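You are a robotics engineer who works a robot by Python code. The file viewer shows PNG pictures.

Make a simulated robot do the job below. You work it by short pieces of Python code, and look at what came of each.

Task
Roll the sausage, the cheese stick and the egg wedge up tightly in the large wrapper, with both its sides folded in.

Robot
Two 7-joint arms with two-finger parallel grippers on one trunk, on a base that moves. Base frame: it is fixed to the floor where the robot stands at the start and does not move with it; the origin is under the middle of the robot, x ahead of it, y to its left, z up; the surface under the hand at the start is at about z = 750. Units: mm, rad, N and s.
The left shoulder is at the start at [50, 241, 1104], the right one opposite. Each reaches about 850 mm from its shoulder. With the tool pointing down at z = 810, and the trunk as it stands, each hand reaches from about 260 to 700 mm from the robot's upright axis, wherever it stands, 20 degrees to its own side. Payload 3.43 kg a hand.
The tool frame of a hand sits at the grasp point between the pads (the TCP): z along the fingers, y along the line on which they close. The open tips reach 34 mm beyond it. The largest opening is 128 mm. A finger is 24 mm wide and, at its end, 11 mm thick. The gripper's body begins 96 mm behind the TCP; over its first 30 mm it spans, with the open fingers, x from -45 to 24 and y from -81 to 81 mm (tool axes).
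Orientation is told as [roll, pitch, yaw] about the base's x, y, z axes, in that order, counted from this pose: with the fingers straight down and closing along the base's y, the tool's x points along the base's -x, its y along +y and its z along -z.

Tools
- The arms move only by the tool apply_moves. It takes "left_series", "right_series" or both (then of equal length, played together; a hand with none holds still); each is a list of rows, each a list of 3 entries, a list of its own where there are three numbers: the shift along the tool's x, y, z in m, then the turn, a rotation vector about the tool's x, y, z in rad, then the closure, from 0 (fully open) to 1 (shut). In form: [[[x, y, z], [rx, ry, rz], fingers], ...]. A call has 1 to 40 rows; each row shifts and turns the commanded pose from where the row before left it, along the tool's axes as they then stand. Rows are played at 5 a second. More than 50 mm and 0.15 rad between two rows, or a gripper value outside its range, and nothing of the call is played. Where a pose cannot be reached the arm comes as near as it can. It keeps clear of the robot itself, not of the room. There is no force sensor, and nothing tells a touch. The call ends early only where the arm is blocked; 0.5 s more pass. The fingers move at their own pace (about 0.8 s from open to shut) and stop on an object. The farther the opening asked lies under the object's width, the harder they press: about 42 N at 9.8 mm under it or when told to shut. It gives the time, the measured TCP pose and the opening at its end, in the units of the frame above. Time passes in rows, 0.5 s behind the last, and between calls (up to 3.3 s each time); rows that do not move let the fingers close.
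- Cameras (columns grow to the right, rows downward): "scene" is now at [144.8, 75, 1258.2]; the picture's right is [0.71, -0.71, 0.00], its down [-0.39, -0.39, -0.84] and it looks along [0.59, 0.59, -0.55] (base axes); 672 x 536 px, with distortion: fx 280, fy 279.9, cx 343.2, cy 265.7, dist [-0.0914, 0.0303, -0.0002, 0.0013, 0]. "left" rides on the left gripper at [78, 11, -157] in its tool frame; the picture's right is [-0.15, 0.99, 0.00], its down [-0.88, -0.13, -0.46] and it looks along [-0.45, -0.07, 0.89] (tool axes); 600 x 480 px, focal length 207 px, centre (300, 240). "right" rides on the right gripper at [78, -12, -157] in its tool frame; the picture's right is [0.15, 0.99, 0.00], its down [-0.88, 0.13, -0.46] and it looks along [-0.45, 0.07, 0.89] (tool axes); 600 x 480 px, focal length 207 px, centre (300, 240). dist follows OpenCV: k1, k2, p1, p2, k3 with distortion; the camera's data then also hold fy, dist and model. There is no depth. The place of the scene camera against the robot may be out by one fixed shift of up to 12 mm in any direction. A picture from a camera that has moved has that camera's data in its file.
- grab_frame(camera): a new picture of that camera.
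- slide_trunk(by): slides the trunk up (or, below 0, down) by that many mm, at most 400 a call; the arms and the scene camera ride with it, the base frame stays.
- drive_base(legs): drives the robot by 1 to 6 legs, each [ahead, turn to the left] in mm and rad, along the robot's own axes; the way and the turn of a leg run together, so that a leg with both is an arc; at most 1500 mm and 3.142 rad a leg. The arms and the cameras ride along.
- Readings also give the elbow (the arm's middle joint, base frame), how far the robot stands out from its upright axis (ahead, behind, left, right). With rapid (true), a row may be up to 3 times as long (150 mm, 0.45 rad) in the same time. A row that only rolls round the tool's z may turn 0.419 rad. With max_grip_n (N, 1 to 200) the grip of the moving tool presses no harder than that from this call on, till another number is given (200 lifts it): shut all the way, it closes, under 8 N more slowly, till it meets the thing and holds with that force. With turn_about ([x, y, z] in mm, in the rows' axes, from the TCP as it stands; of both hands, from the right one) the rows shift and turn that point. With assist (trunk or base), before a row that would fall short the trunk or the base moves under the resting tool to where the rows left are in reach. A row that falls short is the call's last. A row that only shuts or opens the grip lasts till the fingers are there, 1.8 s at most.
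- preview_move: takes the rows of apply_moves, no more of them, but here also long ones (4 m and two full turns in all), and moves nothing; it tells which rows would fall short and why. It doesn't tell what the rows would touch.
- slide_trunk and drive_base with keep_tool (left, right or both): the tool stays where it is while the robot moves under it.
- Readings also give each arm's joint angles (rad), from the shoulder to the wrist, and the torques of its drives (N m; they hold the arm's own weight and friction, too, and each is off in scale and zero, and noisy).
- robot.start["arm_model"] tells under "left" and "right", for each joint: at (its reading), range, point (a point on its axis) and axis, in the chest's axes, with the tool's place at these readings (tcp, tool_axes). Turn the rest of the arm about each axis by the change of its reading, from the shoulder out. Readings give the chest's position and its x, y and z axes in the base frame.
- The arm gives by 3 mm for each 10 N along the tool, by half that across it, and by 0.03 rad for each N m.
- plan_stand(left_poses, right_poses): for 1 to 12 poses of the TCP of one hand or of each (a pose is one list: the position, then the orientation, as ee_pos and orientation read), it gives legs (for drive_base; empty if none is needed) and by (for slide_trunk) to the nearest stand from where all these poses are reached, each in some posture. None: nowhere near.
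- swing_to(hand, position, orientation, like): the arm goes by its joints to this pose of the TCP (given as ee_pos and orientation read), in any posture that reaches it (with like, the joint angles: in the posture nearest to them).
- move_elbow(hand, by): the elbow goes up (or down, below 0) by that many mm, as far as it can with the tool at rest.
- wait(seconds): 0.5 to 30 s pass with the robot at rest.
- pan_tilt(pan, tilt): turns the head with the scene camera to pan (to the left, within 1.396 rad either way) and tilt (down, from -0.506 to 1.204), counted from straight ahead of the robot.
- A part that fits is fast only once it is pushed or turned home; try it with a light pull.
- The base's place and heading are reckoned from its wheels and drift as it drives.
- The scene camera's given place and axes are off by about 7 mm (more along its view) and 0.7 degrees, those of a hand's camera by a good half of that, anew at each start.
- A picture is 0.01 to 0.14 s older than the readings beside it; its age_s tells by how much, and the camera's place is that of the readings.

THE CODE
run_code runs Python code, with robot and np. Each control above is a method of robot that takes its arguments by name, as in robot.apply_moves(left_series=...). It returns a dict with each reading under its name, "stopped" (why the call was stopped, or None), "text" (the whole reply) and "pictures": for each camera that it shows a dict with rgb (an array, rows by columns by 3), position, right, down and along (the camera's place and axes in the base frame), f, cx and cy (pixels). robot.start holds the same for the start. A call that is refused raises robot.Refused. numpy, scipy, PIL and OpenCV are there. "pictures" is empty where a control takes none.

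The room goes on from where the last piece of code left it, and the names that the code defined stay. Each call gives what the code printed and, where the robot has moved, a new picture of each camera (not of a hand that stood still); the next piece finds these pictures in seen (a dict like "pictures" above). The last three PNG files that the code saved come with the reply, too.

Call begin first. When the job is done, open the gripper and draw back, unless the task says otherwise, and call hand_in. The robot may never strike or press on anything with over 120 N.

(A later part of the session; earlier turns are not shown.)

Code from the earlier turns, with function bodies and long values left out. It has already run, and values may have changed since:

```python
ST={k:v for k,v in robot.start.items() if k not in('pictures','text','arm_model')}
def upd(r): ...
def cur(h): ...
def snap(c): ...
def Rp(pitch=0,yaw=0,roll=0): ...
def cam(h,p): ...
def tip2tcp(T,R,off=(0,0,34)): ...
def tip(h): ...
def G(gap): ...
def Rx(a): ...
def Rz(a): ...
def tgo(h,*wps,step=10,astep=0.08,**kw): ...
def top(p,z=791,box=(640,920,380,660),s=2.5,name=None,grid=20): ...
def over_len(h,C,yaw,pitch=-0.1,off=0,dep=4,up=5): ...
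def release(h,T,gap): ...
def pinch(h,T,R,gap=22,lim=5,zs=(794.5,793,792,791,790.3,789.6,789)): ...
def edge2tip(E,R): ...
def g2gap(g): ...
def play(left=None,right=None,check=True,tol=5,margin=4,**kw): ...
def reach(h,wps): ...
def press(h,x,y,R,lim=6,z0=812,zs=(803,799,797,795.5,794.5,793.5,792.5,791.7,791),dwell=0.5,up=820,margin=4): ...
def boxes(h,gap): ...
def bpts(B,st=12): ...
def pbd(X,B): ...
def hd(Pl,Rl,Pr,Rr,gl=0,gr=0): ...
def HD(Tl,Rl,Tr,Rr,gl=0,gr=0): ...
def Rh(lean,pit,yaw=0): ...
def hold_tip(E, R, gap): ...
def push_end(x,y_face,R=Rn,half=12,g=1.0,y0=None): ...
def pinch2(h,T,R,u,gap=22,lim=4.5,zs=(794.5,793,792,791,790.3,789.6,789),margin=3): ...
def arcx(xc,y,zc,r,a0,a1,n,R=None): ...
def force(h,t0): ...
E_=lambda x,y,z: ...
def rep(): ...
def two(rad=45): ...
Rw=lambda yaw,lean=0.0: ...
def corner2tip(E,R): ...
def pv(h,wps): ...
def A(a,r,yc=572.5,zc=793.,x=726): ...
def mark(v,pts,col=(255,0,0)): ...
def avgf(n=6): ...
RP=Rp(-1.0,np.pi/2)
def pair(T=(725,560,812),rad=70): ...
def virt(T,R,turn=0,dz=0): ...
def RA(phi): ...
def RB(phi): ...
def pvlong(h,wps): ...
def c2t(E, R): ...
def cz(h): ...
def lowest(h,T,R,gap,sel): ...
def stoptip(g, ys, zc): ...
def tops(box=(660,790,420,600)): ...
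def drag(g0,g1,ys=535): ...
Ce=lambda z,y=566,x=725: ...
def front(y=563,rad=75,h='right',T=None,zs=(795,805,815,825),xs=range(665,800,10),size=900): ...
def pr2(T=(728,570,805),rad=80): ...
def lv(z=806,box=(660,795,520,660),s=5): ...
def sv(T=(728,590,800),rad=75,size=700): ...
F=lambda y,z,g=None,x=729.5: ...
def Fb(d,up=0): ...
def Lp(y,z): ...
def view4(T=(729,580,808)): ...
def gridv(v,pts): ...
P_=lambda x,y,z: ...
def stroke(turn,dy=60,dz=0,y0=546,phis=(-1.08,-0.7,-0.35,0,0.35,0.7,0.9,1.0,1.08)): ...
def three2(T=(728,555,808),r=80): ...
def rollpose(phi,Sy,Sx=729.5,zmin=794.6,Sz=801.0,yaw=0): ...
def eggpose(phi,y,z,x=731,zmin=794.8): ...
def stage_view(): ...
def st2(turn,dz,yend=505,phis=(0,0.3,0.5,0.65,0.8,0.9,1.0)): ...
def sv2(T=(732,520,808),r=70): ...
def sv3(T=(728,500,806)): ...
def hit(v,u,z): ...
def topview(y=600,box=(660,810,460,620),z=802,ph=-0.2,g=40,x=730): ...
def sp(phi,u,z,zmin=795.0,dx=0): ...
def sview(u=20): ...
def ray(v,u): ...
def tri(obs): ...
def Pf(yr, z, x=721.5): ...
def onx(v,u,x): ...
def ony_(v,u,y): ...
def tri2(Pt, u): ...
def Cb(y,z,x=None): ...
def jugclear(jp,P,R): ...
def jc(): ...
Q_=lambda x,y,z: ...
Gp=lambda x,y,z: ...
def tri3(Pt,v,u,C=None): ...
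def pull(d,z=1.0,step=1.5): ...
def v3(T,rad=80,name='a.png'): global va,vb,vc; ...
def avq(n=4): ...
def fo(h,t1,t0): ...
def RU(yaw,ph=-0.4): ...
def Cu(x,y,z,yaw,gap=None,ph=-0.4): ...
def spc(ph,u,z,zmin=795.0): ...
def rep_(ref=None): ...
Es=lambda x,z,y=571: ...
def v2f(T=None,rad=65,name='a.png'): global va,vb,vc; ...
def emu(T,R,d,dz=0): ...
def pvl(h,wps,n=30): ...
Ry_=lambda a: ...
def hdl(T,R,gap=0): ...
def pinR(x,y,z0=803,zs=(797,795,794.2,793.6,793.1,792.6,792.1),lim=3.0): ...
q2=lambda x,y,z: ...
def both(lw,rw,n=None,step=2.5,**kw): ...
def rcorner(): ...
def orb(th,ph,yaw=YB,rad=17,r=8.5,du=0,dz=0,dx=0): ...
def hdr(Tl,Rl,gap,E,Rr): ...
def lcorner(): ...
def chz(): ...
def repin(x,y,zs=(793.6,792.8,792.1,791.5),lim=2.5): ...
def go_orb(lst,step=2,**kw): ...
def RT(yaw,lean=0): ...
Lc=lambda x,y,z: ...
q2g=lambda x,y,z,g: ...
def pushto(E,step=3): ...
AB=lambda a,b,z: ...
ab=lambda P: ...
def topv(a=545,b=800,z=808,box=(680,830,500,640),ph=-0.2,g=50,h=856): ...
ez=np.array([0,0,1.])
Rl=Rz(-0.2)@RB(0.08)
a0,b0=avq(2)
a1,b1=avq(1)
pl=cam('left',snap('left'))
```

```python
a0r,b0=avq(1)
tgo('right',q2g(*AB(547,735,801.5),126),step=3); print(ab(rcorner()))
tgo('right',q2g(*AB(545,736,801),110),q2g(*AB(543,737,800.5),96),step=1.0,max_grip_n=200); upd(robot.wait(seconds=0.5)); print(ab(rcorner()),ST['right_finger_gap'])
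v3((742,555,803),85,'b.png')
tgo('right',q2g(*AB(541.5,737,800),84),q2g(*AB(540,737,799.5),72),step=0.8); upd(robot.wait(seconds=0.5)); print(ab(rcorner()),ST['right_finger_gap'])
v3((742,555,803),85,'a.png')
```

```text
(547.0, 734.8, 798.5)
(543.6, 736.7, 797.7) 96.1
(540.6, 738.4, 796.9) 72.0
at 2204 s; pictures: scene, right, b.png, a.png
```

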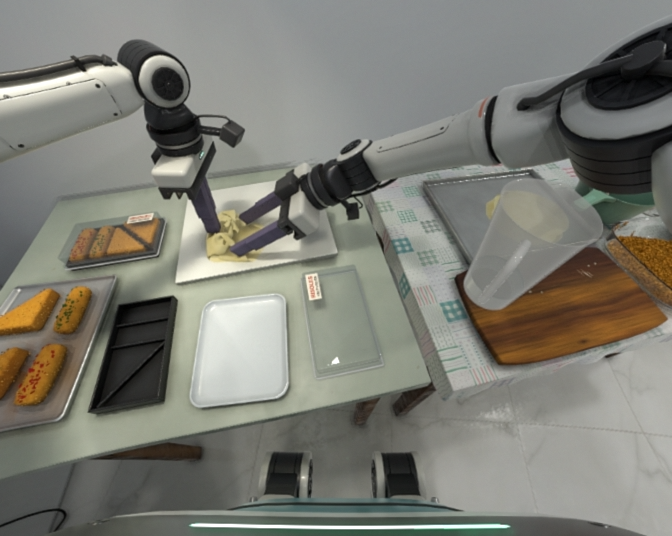

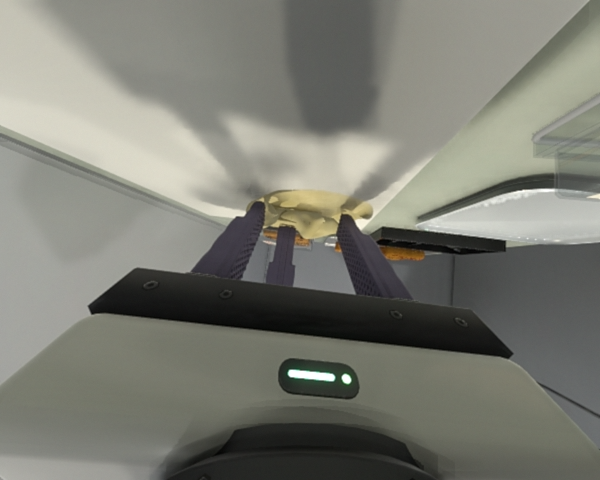

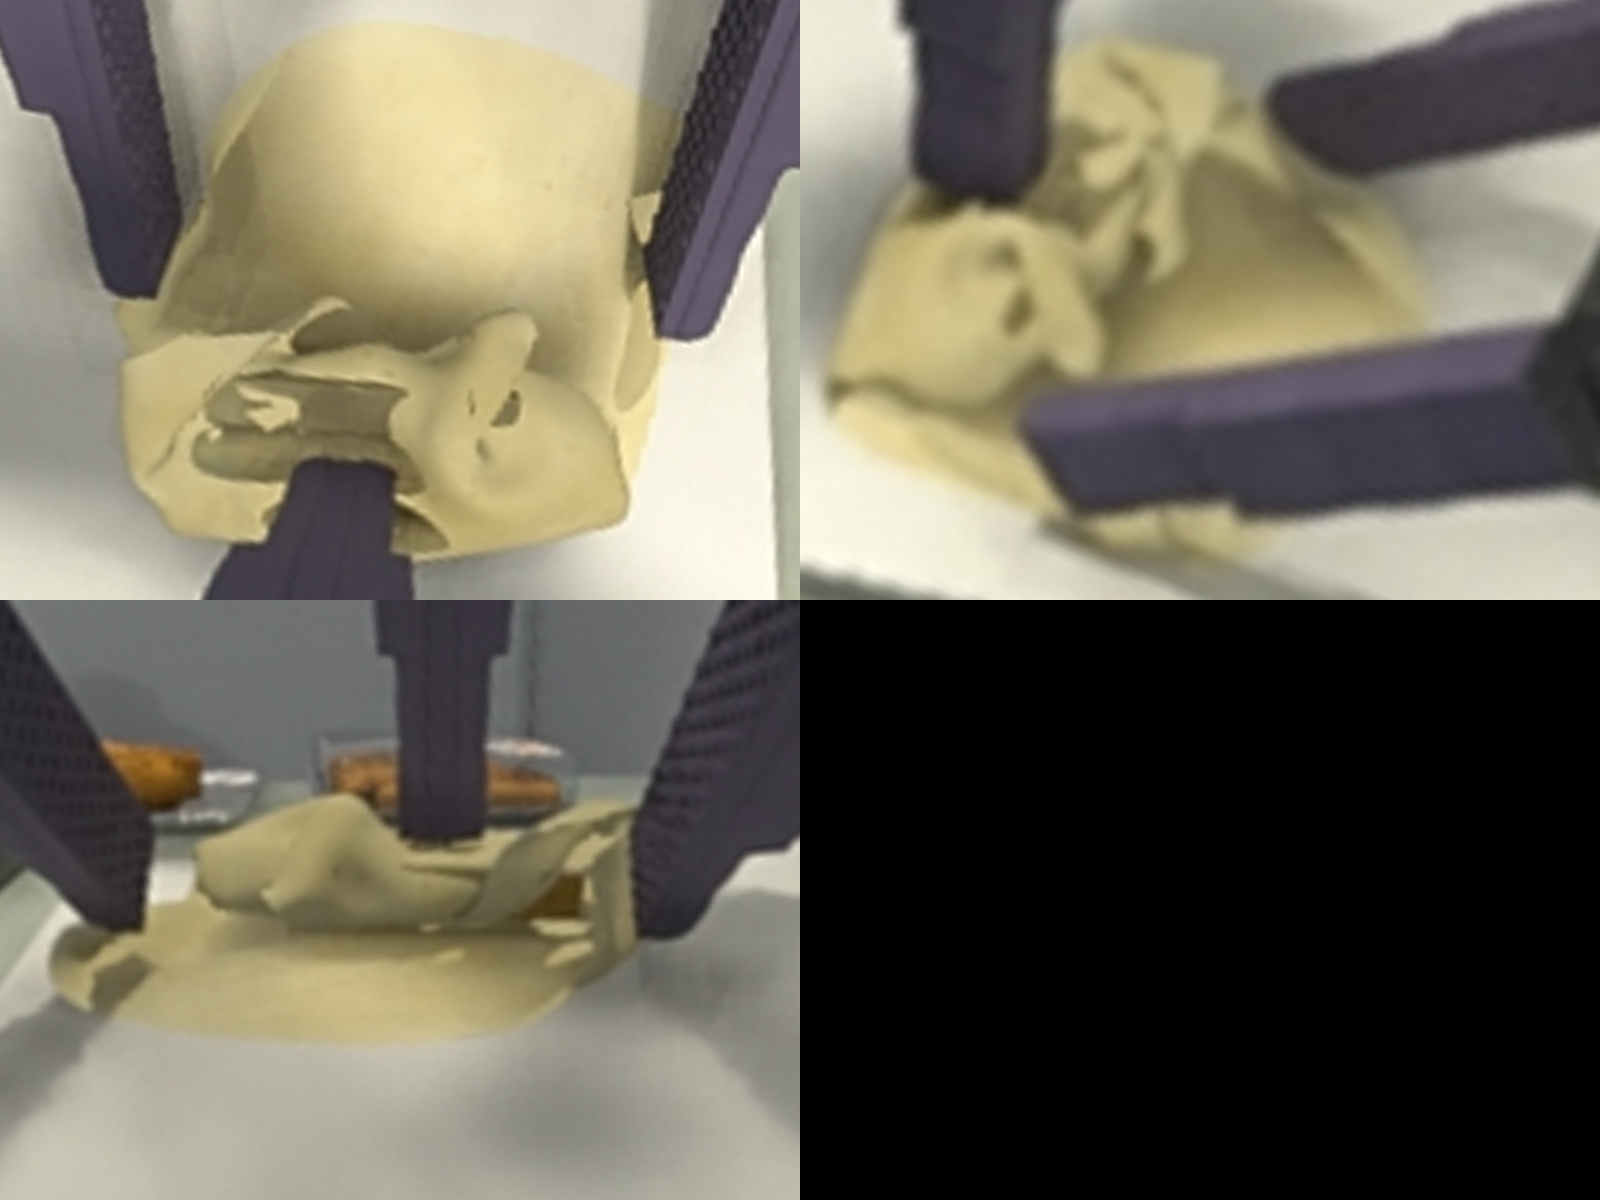

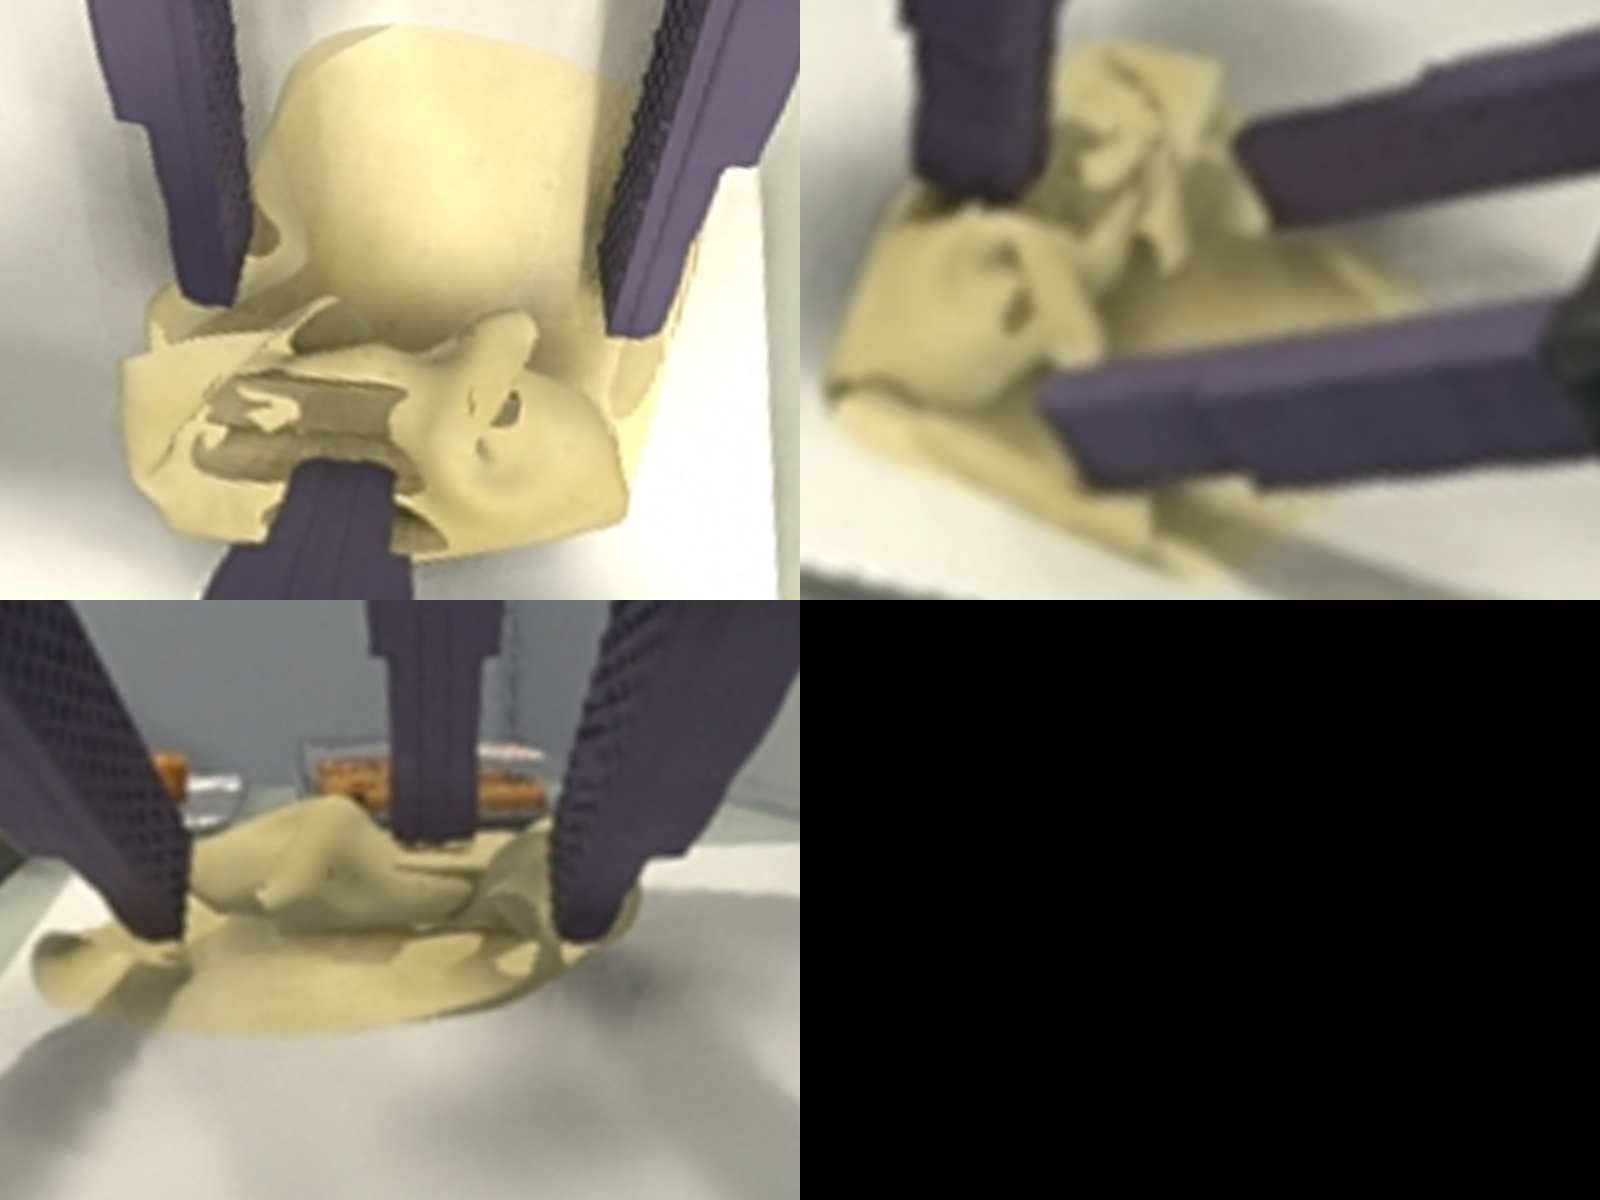

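```python
tgo('right',q2g(*AB(539.5,737,806),72),step=2); upd(robot.wait(seconds=0.5)); print(ab(rcorner()),ST['right_finger_gap'])
v3((755,552,803),55,'b.png')
tgo('right',q2g(*AB(535.5,737,806),64),step=1); upd(robot.wait(seconds=0.5)); print(ab(rcorner()),ST['right_finger_gap'])
v3((755,552,803),55,'a.png')
```

```text
(539.2, 737.1, 803.8) 72.0
(535.3, 737.8, 803.9) 64.2
at 2208 s; pictures: scene, right, b.png, a.png
```

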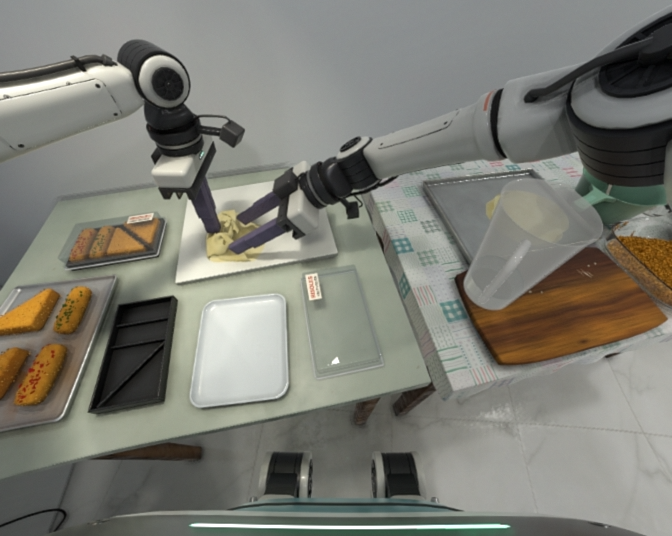

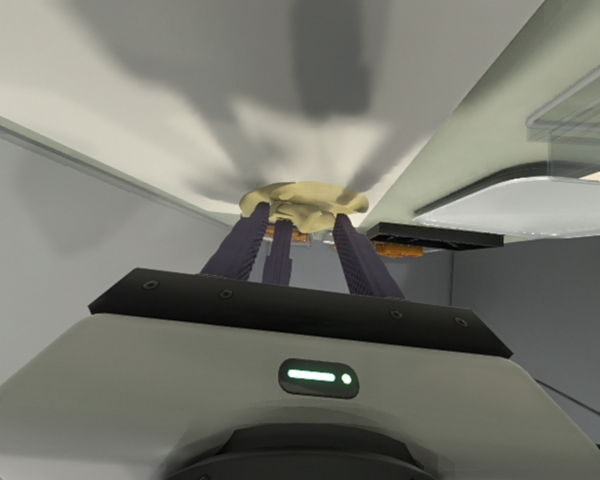

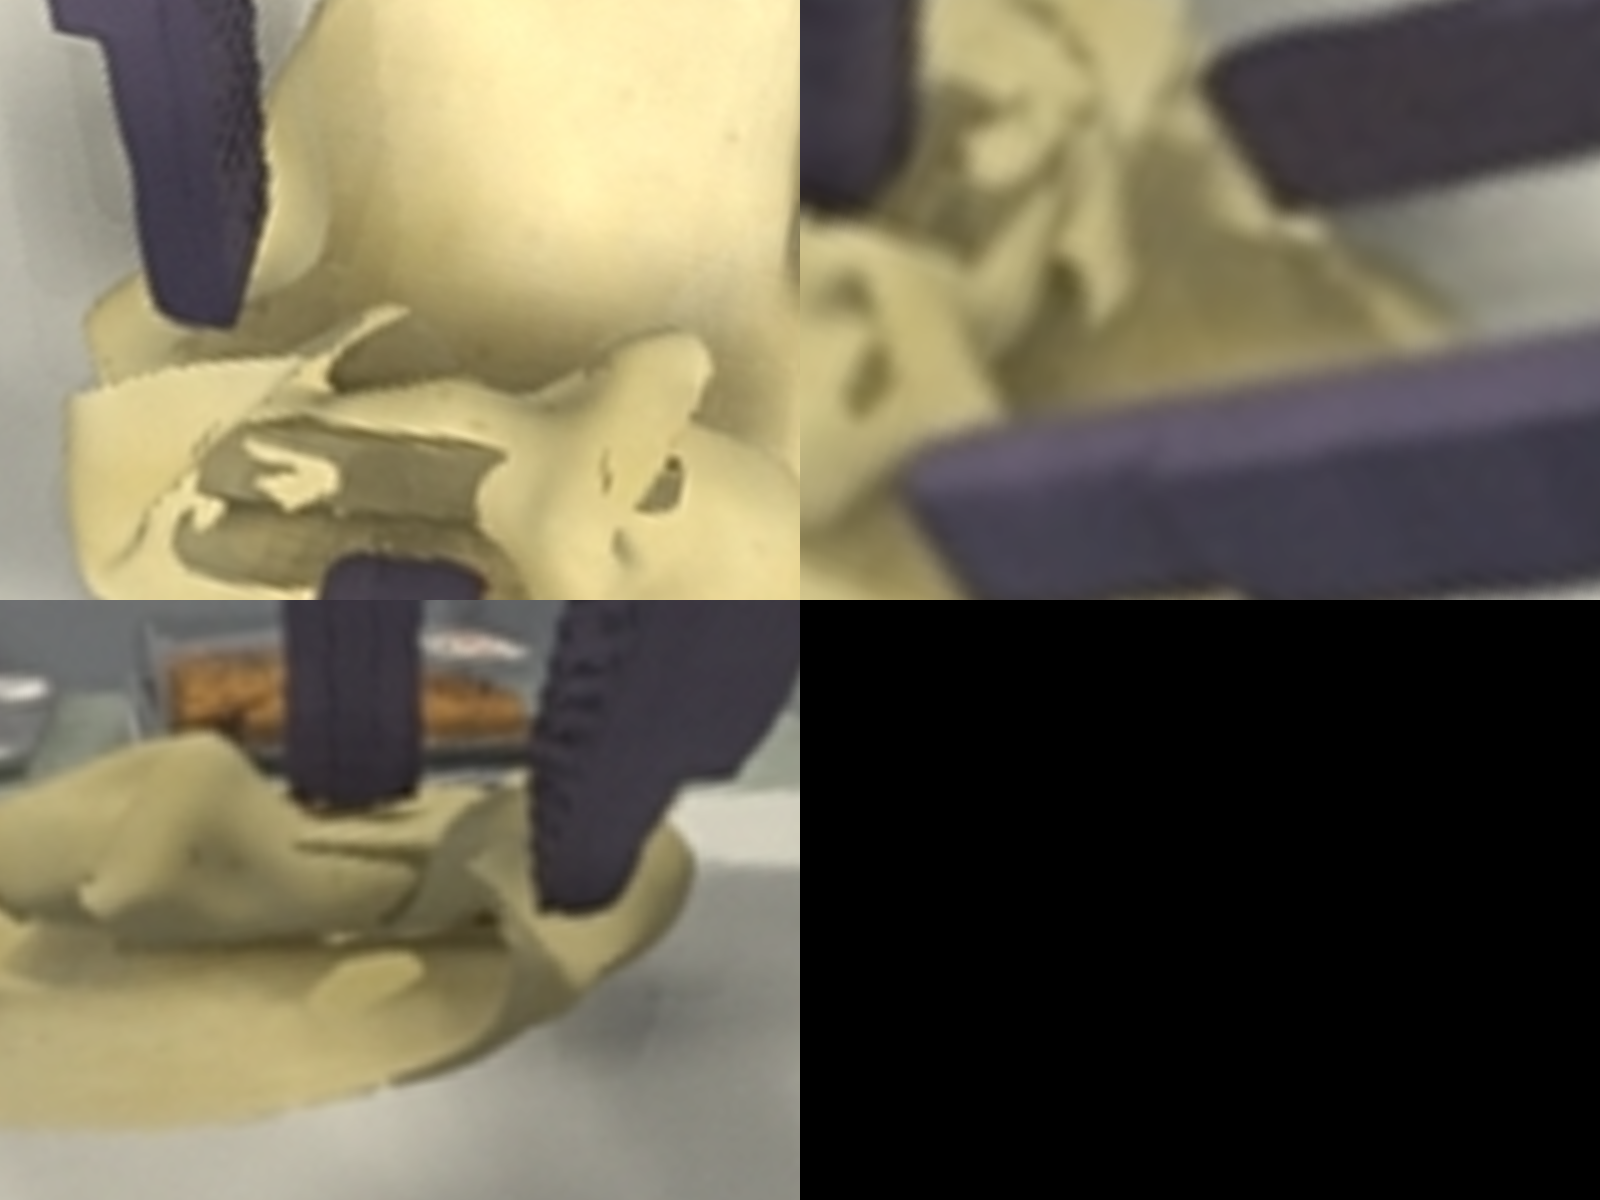

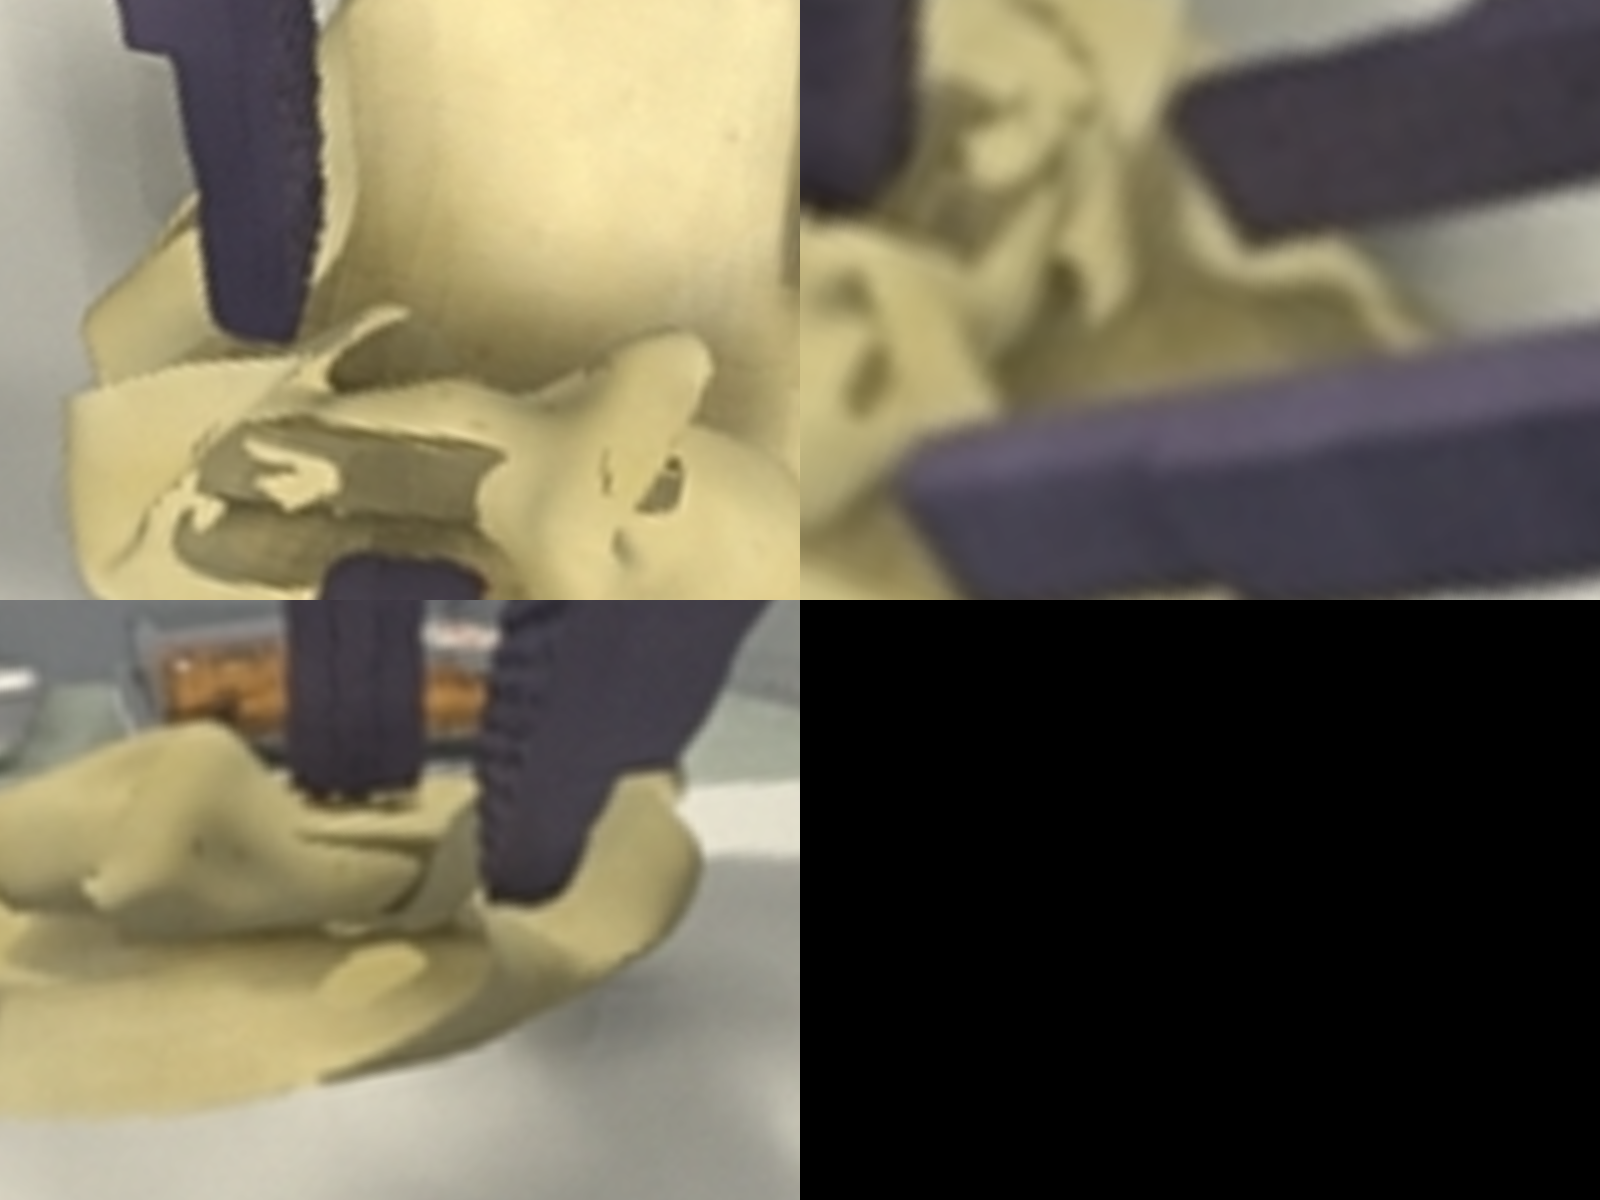

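```python
tgo('right',q2g(*AB(535.5,735,801),64),q2g(*AB(535.5,733,798),64),step=1.5,check=False,tol=8); a1,b1=avq(1); print(ab(rcorner()),fo('right',b1,b0),fo('left',a1,a0))
v3((748,560,803),70,'b.png')
fd=-np.array([np.sin(0.2),np.cos(0.2),0])
LP=np.array([756,588,806.8])
def tread(s,dz=0,step=1.5):
    global LP
    LP=LP+s*fd+np.array([0,0,dz]); tgo('left',Lc(*LP),step=step,check=False,tol=8,margin=2); a1,b1=avq(1)
    print(np.round(LP,1),lcorner(),fo('left',a1,a0),fo('right',b1,b0))
tread(7,-0.2); tread(7,-0.3)
v3((748,560,803),70,'a.png')
```

```text
(535.3, 732.7, 795.3) [ 0.01  1.6  -0.9 ] [-0.06 -0.16 -3.66]
[754.6 581.1 806.6] [755.5 581.3 808.6] [-0.65 -1.1  -4.18] [-0.08  0.56 -0.76]
[753.2 574.3 806.3] [754.6 573.5 808. ] [-0.31 -0.54 -4.05] [-0.16  0.6  -0.49]
at 2214 s; pictures: scene, right, left, b.png, a.png
```

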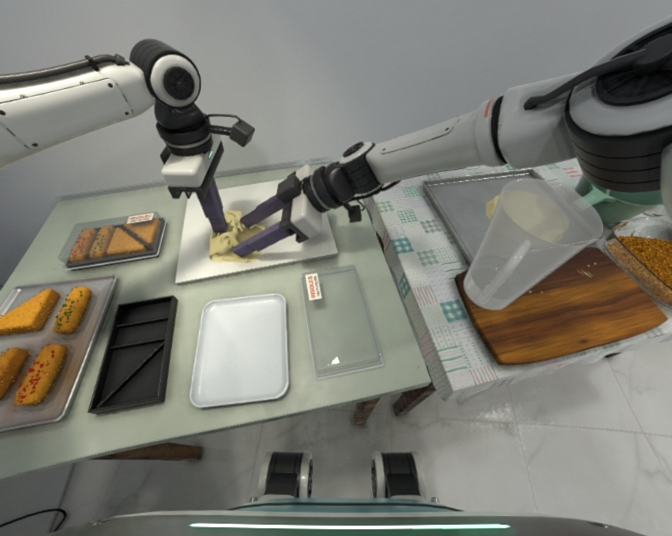

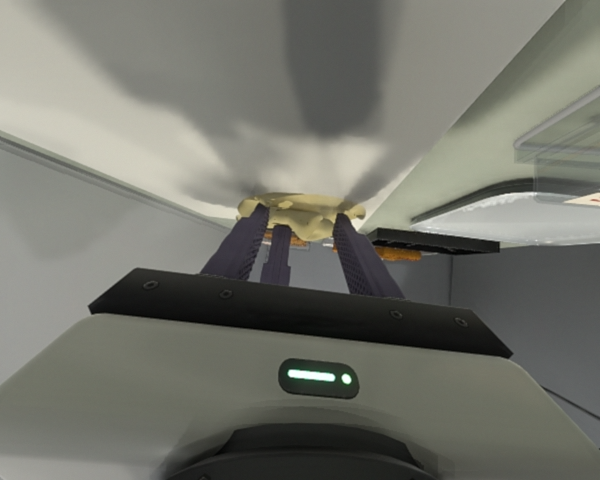

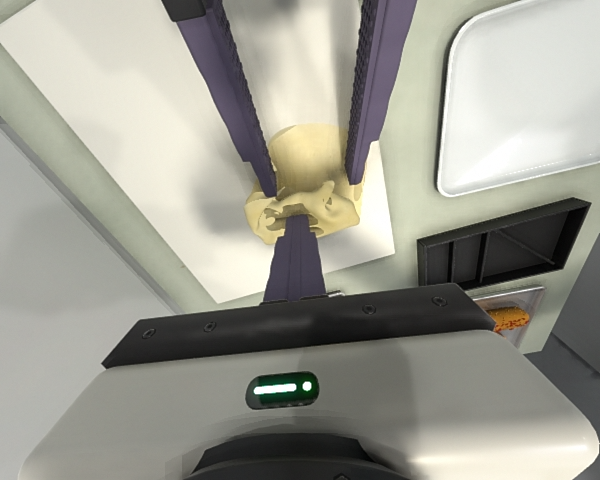

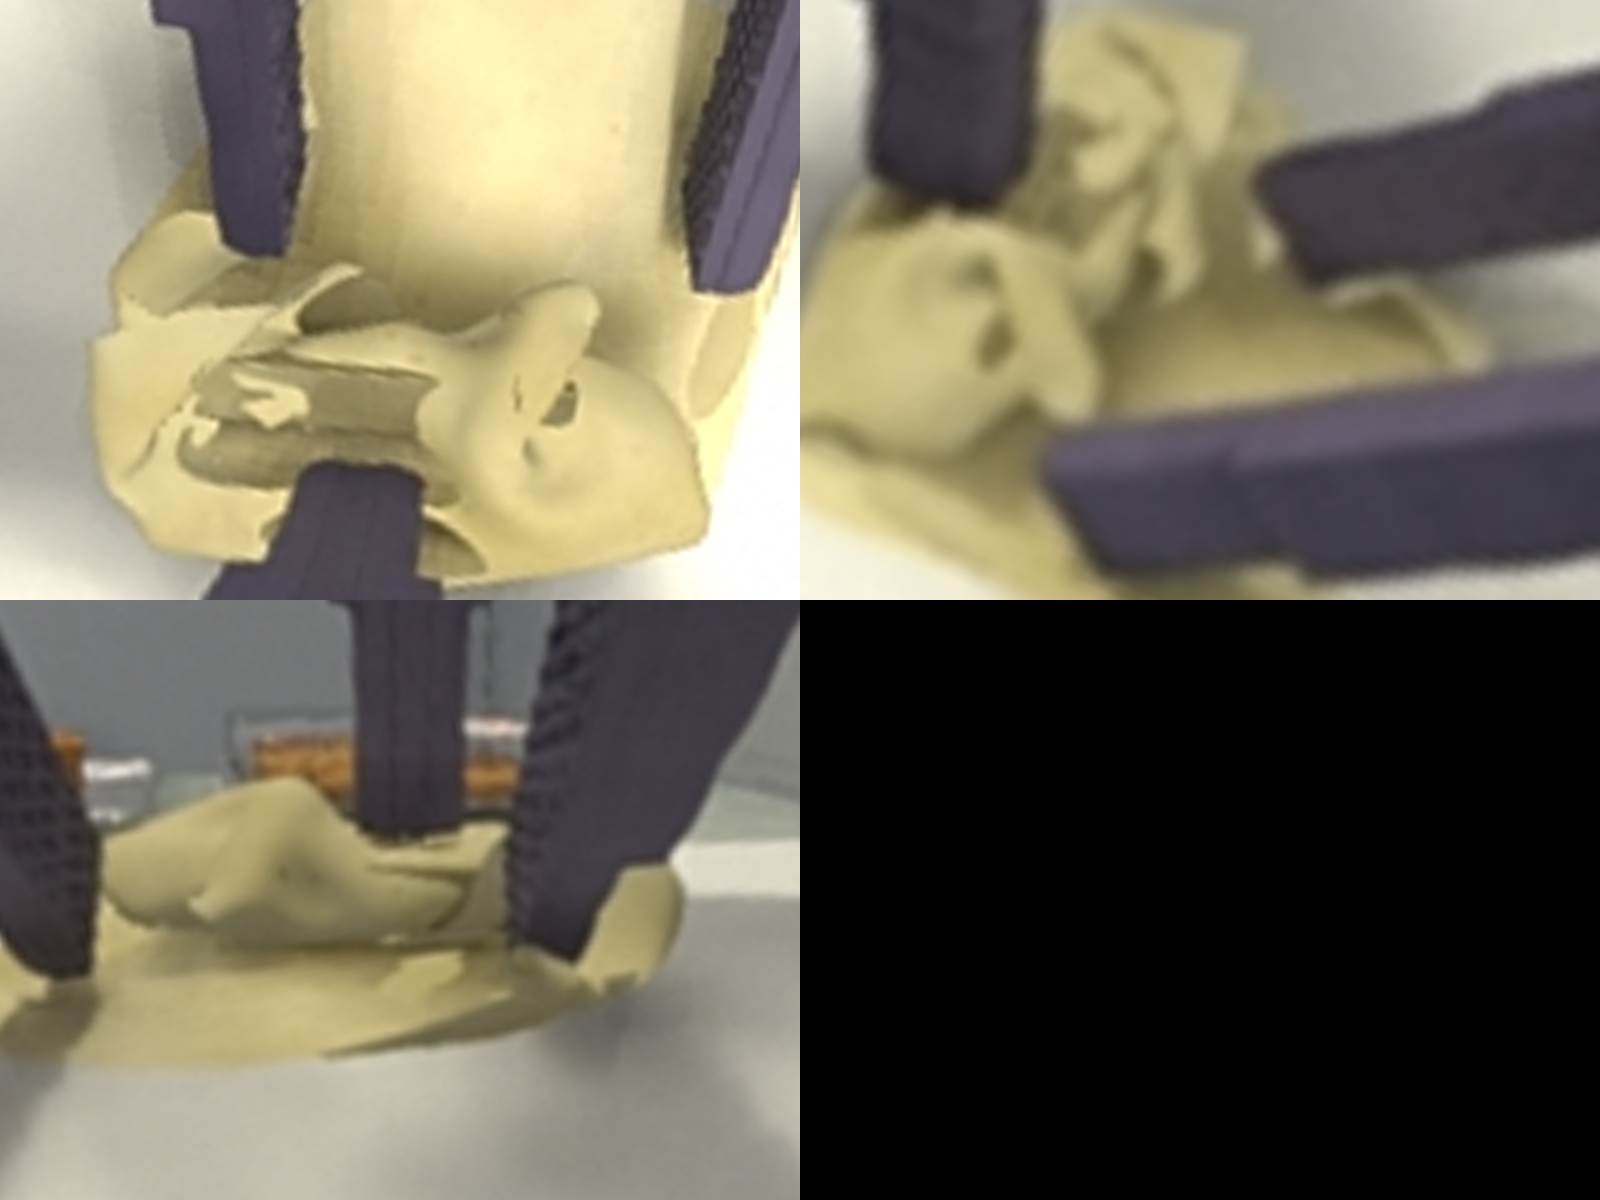

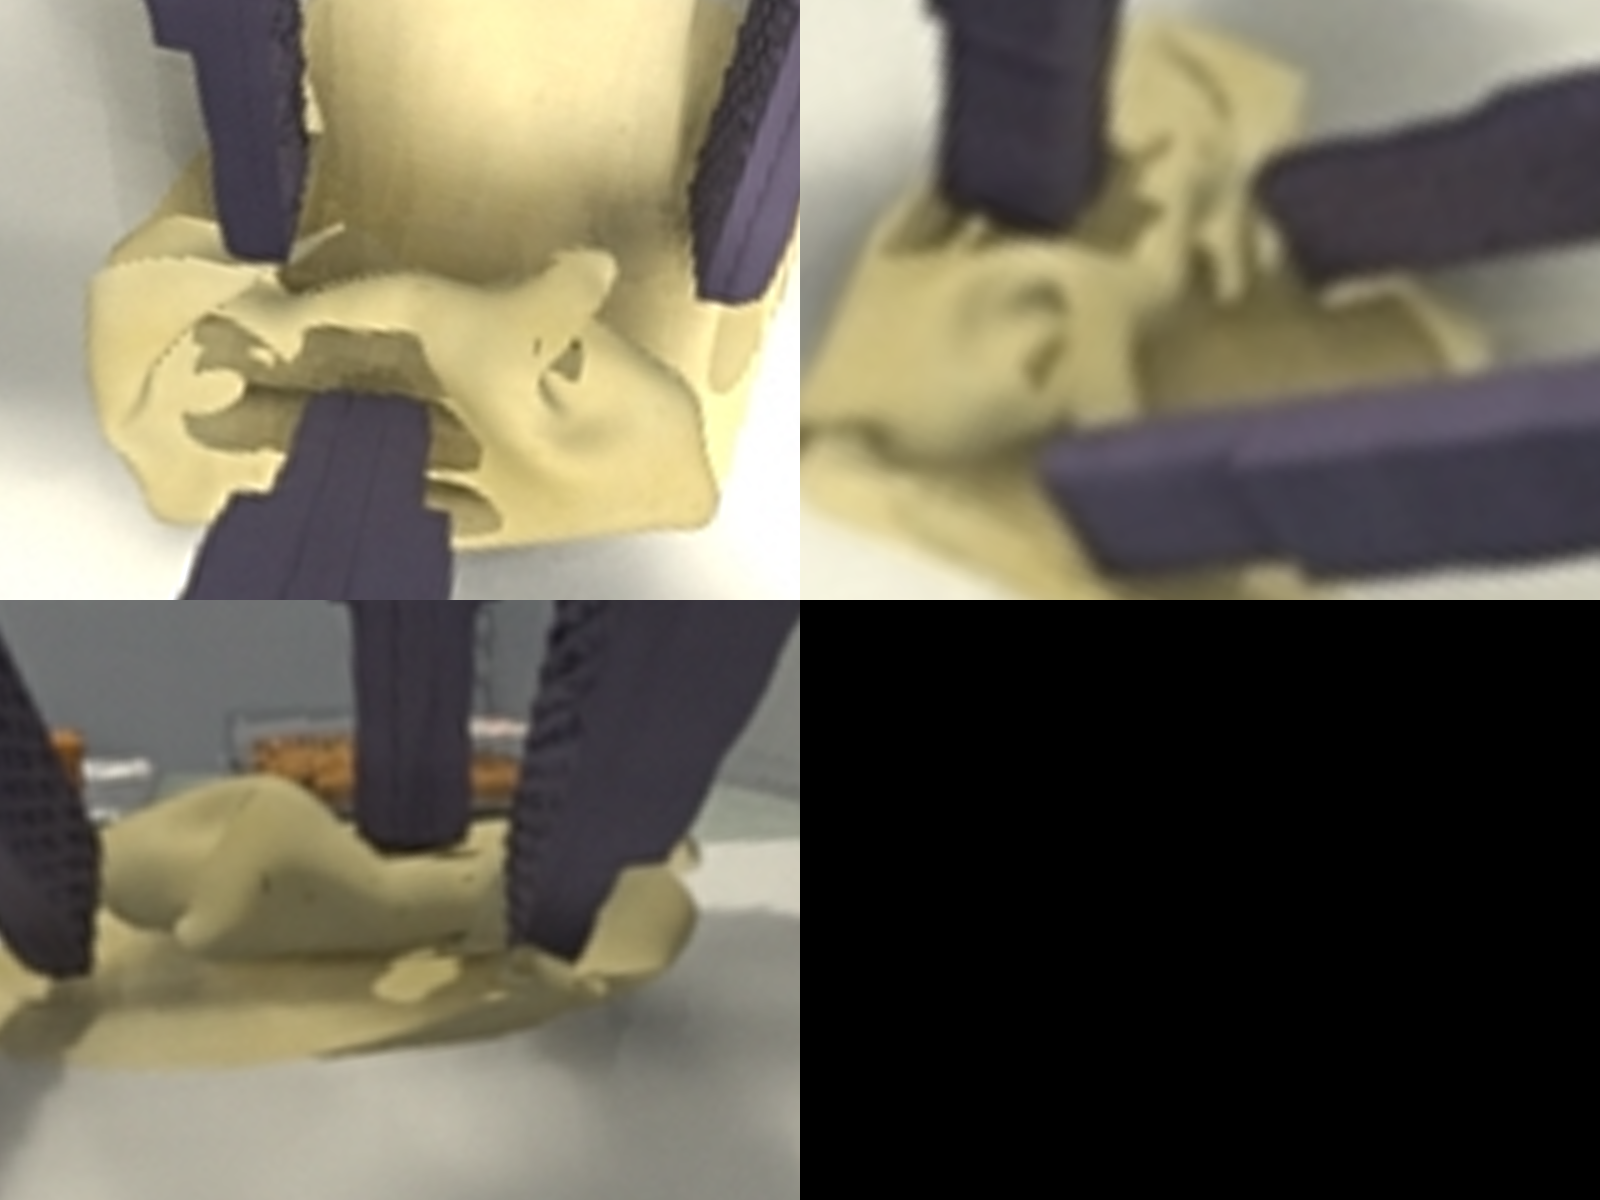

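```python
yw=-0.19
fu=-np.array([-np.sin(yw),np.cos(yw),0]); 
C0=np.array([752,574,800.3])+7*fu
def cpose(C,ph,n0=12,al=6,yaw=yw):
    f=np.array([np.sin(yaw),-np.cos(yaw),0])
    n=f*np.cos(ph)-ez*np.sin(ph); ax=f*np.sin(ph)+ez*np.cos(ph)
    return C+n0*n-al*ax, Rz(yaw)@RB(ph)
print(np.round(RP,2), np.round(Rp(-np.pi/2,1.0),2))
for lean in (1.0,1.15,1.25):
    Rr=Rz(-0.2)@Rx(lean-1.0)@RP
    for bb in (725,715):
        Tr=corner2tip(AB(562,bb,793.5),Rr)
        out=[]
        for ph in (-1.0,-0.5,0,0.1,0.2,0.3,0.4):
            T,R=cpose(C0+fu*7.3*(ph+1)+ez*2,ph)
            out.append(float(round(hd(tip2tcp(T,R),R,tip2tcp(Tr,Rr),Rr,72,0),1)))
        X=bpts(boxes('right',0),8)@Rr.T+tip2tcp(Tr,Rr); X=X[X[:,1]<450]
        print(lean,bb,out,np.round(X[np.argmin(X[:,2])]), np.round(Rr[:,2],2))
```

```text
[[-0.   -1.    0.  ]
 [-0.54  0.    0.84]
 [-0.84  0.   -0.54]] [[-0.   -0.84  0.54]
 [-0.    0.54  0.84]
 [-1.    0.   -0.  ]]
1.0 725 [19.3, 16.3, 15.6, 12.9, 3.8, -17.9, -25.5] [748. 316. 808.] [ 0.17  0.82 -0.54]
1.0 715 [26.2, 20.3, 18.2, 17.7, 9.2, -12.6, -27.0] [745. 306. 808.] [ 0.17  0.82 -0.54]
1.15 725 [20.6, 17.1, 16.3, 16.3, 14.0, 10.6, -10.8] [748. 316. 777.] [ 0.18  0.89 -0.41]
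1.15 715 [28.3, 22.4, 19.3, 18.0, 17.5, 14.7, -6.8] [745. 306. 777.] [ 0.18  0.89 -0.41]
1.25 725 [21.9, 17.7, 16.3, 16.3, 16.3, 13.5, 7.9] [749. 319. 756.] [ 0.19  0.93 -0.32]
1.25 715 [30.0, 23.9, 20.0, 18.6, 17.9, 17.4, 11.1] [746. 309. 756.] [ 0.19  0.93 -0.32]
at 2214 s; pictures: none, as the robot has not moved
```

```python
tgo('right',q2g(*AB(535.5,733,800),64),step=2); print(ab(rcorner()))
tgo('right',q2g(*AB(551,729,800),32),q2g(*AB(566,724,799.5),1),step=2.5,margin=2,max_grip_n=200); upd(robot.wait(seconds=0.5)); print(ab(rcorner()),ST['right_finger_gap'])
a1,b0=avq(1)
for z in (797.5,796.3,795.3,794.4,793.6):
    tgo('right',q2g(*AB(566,724,z),1),step=2,check=False,tol=8); a1,b1=avq(1); f=fo('right',b1,b0); print(z,ab(rcorner()),f)
    if -f[2]>3.5: break
tgo('left',Lc(LP[0],LP[1],812),Lc(LP[0],LP[1]+5,845),step=5)
pl=topv(545,825)
v3(AB(545,760,803),70,'a.png')
```

```text
(536.9, 732.4, 798.2)
(566.4, 724.3, 796.7) 0.0
797.5 (565.2, 723.2, 795.1) [-0.8   0.82 -0.86]
796.3 (566.3, 723.6, 793.7) [-1.54 -0.75 -0.96]
795.3 (566.0, 723.4, 793.6) [-1.14 -0.28 -2.56]
794.4 (566.3, 723.6, 793.5) [-1.05 -0.56 -4.6 ]
[ 744.  589. 1065.]
at 2226 s; pictures: scene, right, left, b.png, a.png
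```

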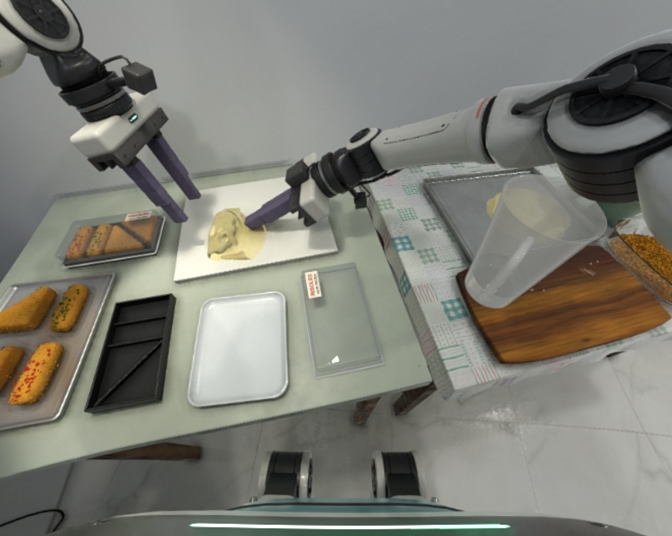

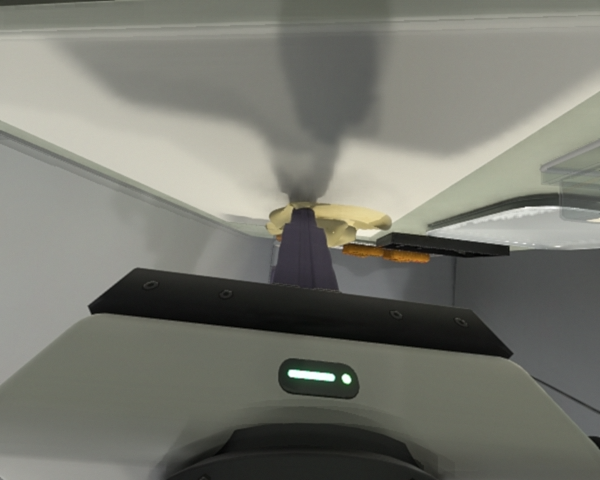

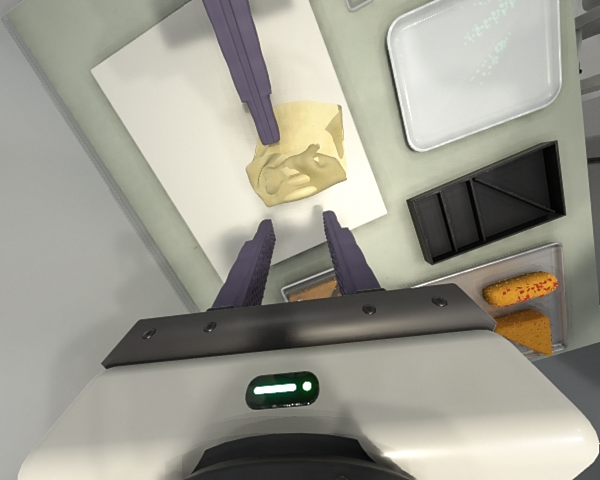

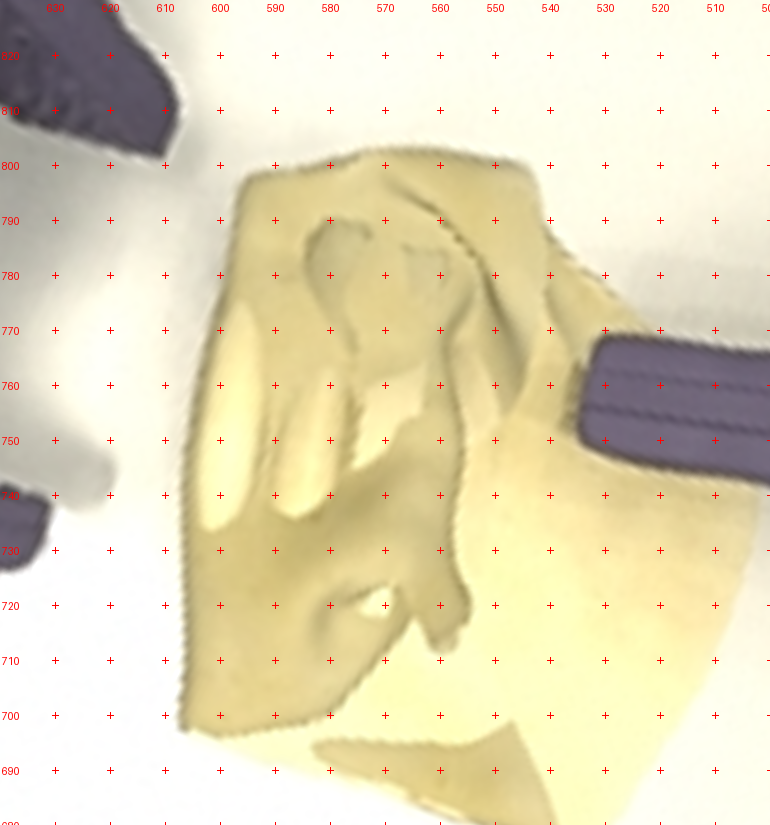

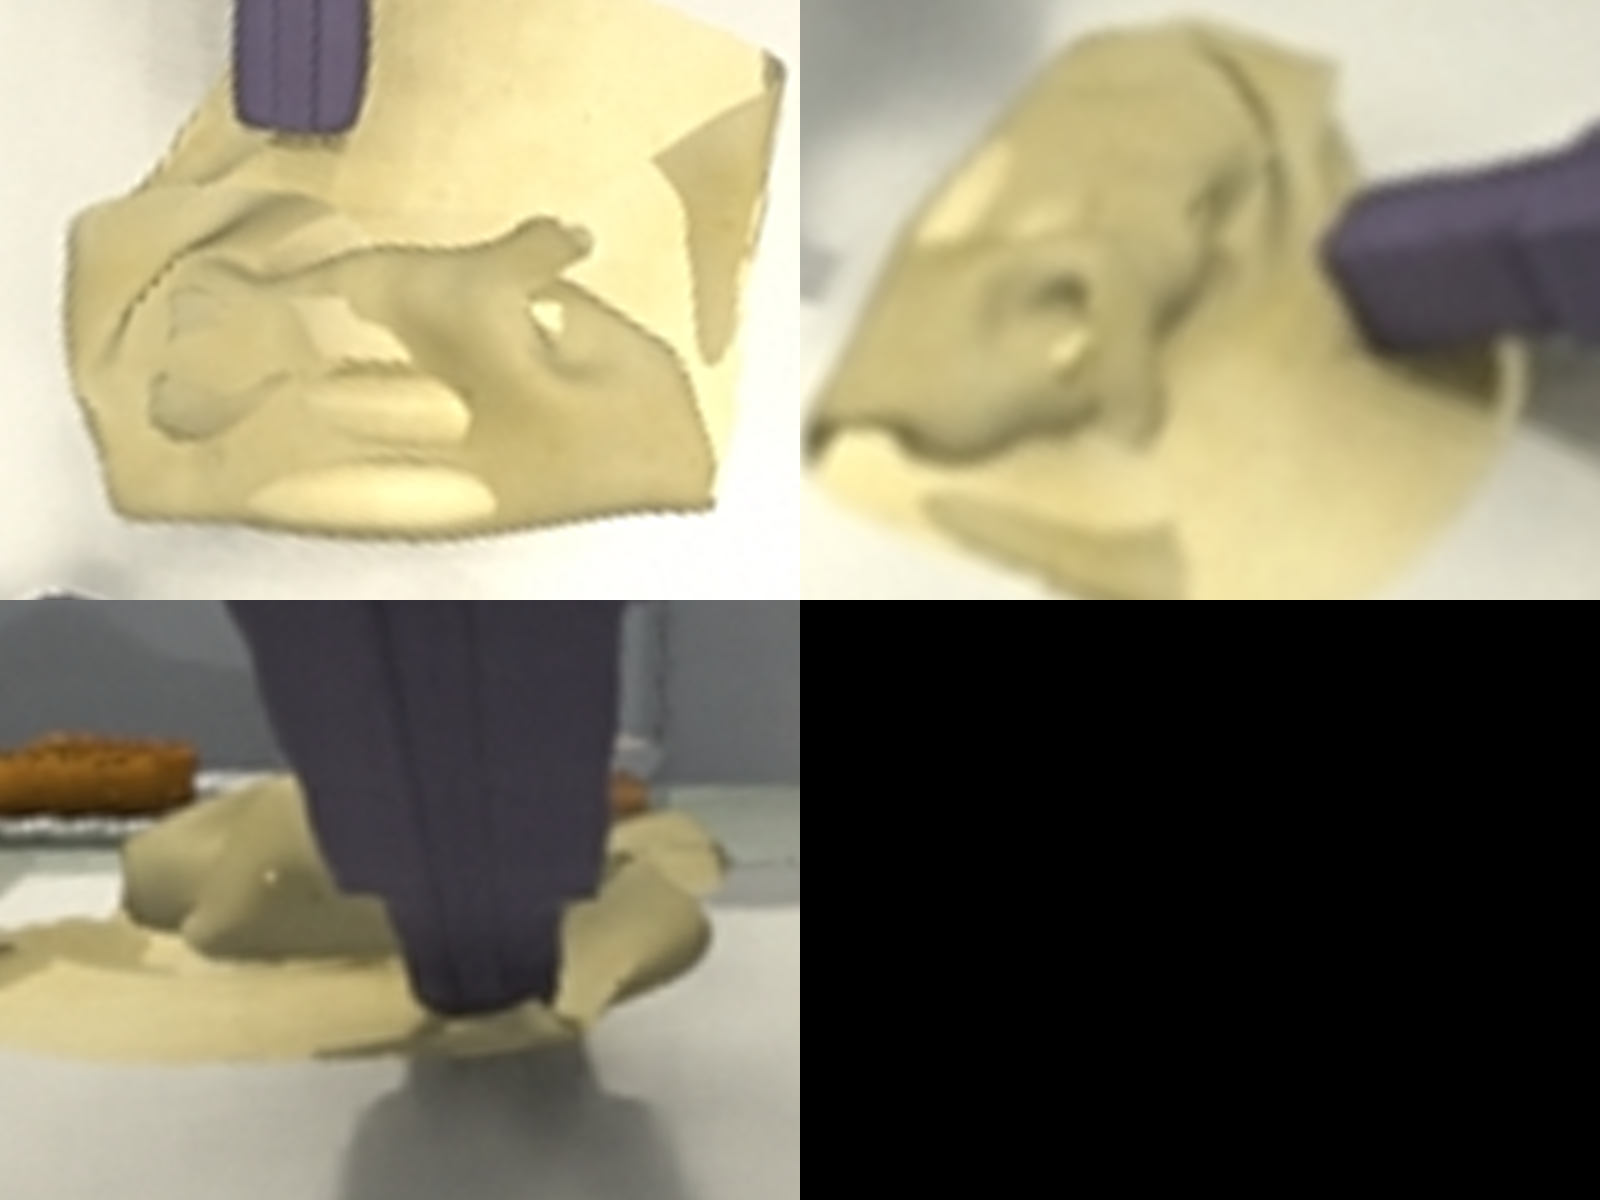

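```python
C0=np.array([751,568.5,800.3])
T,R=cpose(C0,-1.0,11,6)
print(T, np.round(lowest('left',T,R,124,lambda X:(X[:,1]>690)&(X[:,0]>730))), pvl('left',[(T+[0,0,45],R,G(124)),(T,R,G(124))]))
tgo('left',(T+[0,10,50],R,G(124)),step=10,max_grip_n=200)
tgo('left',(T+[0,0,20],R,G(124)),step=6)
tgo('left',(T+[0,0,1],R,G(124)),step=3); upd(robot.wait(seconds=0.5)); print(tip('left')-T,lcorner())
v3(C0,75,'a.png')
```

```text
[748.924 557.706 806.314] [763. 691. 839.] 8 rows: every row is in reach
[ 2.401 -1.036  0.387] [752.6 563.1 796.7]
at 2233 s; pictures: scene, left, a.png
```

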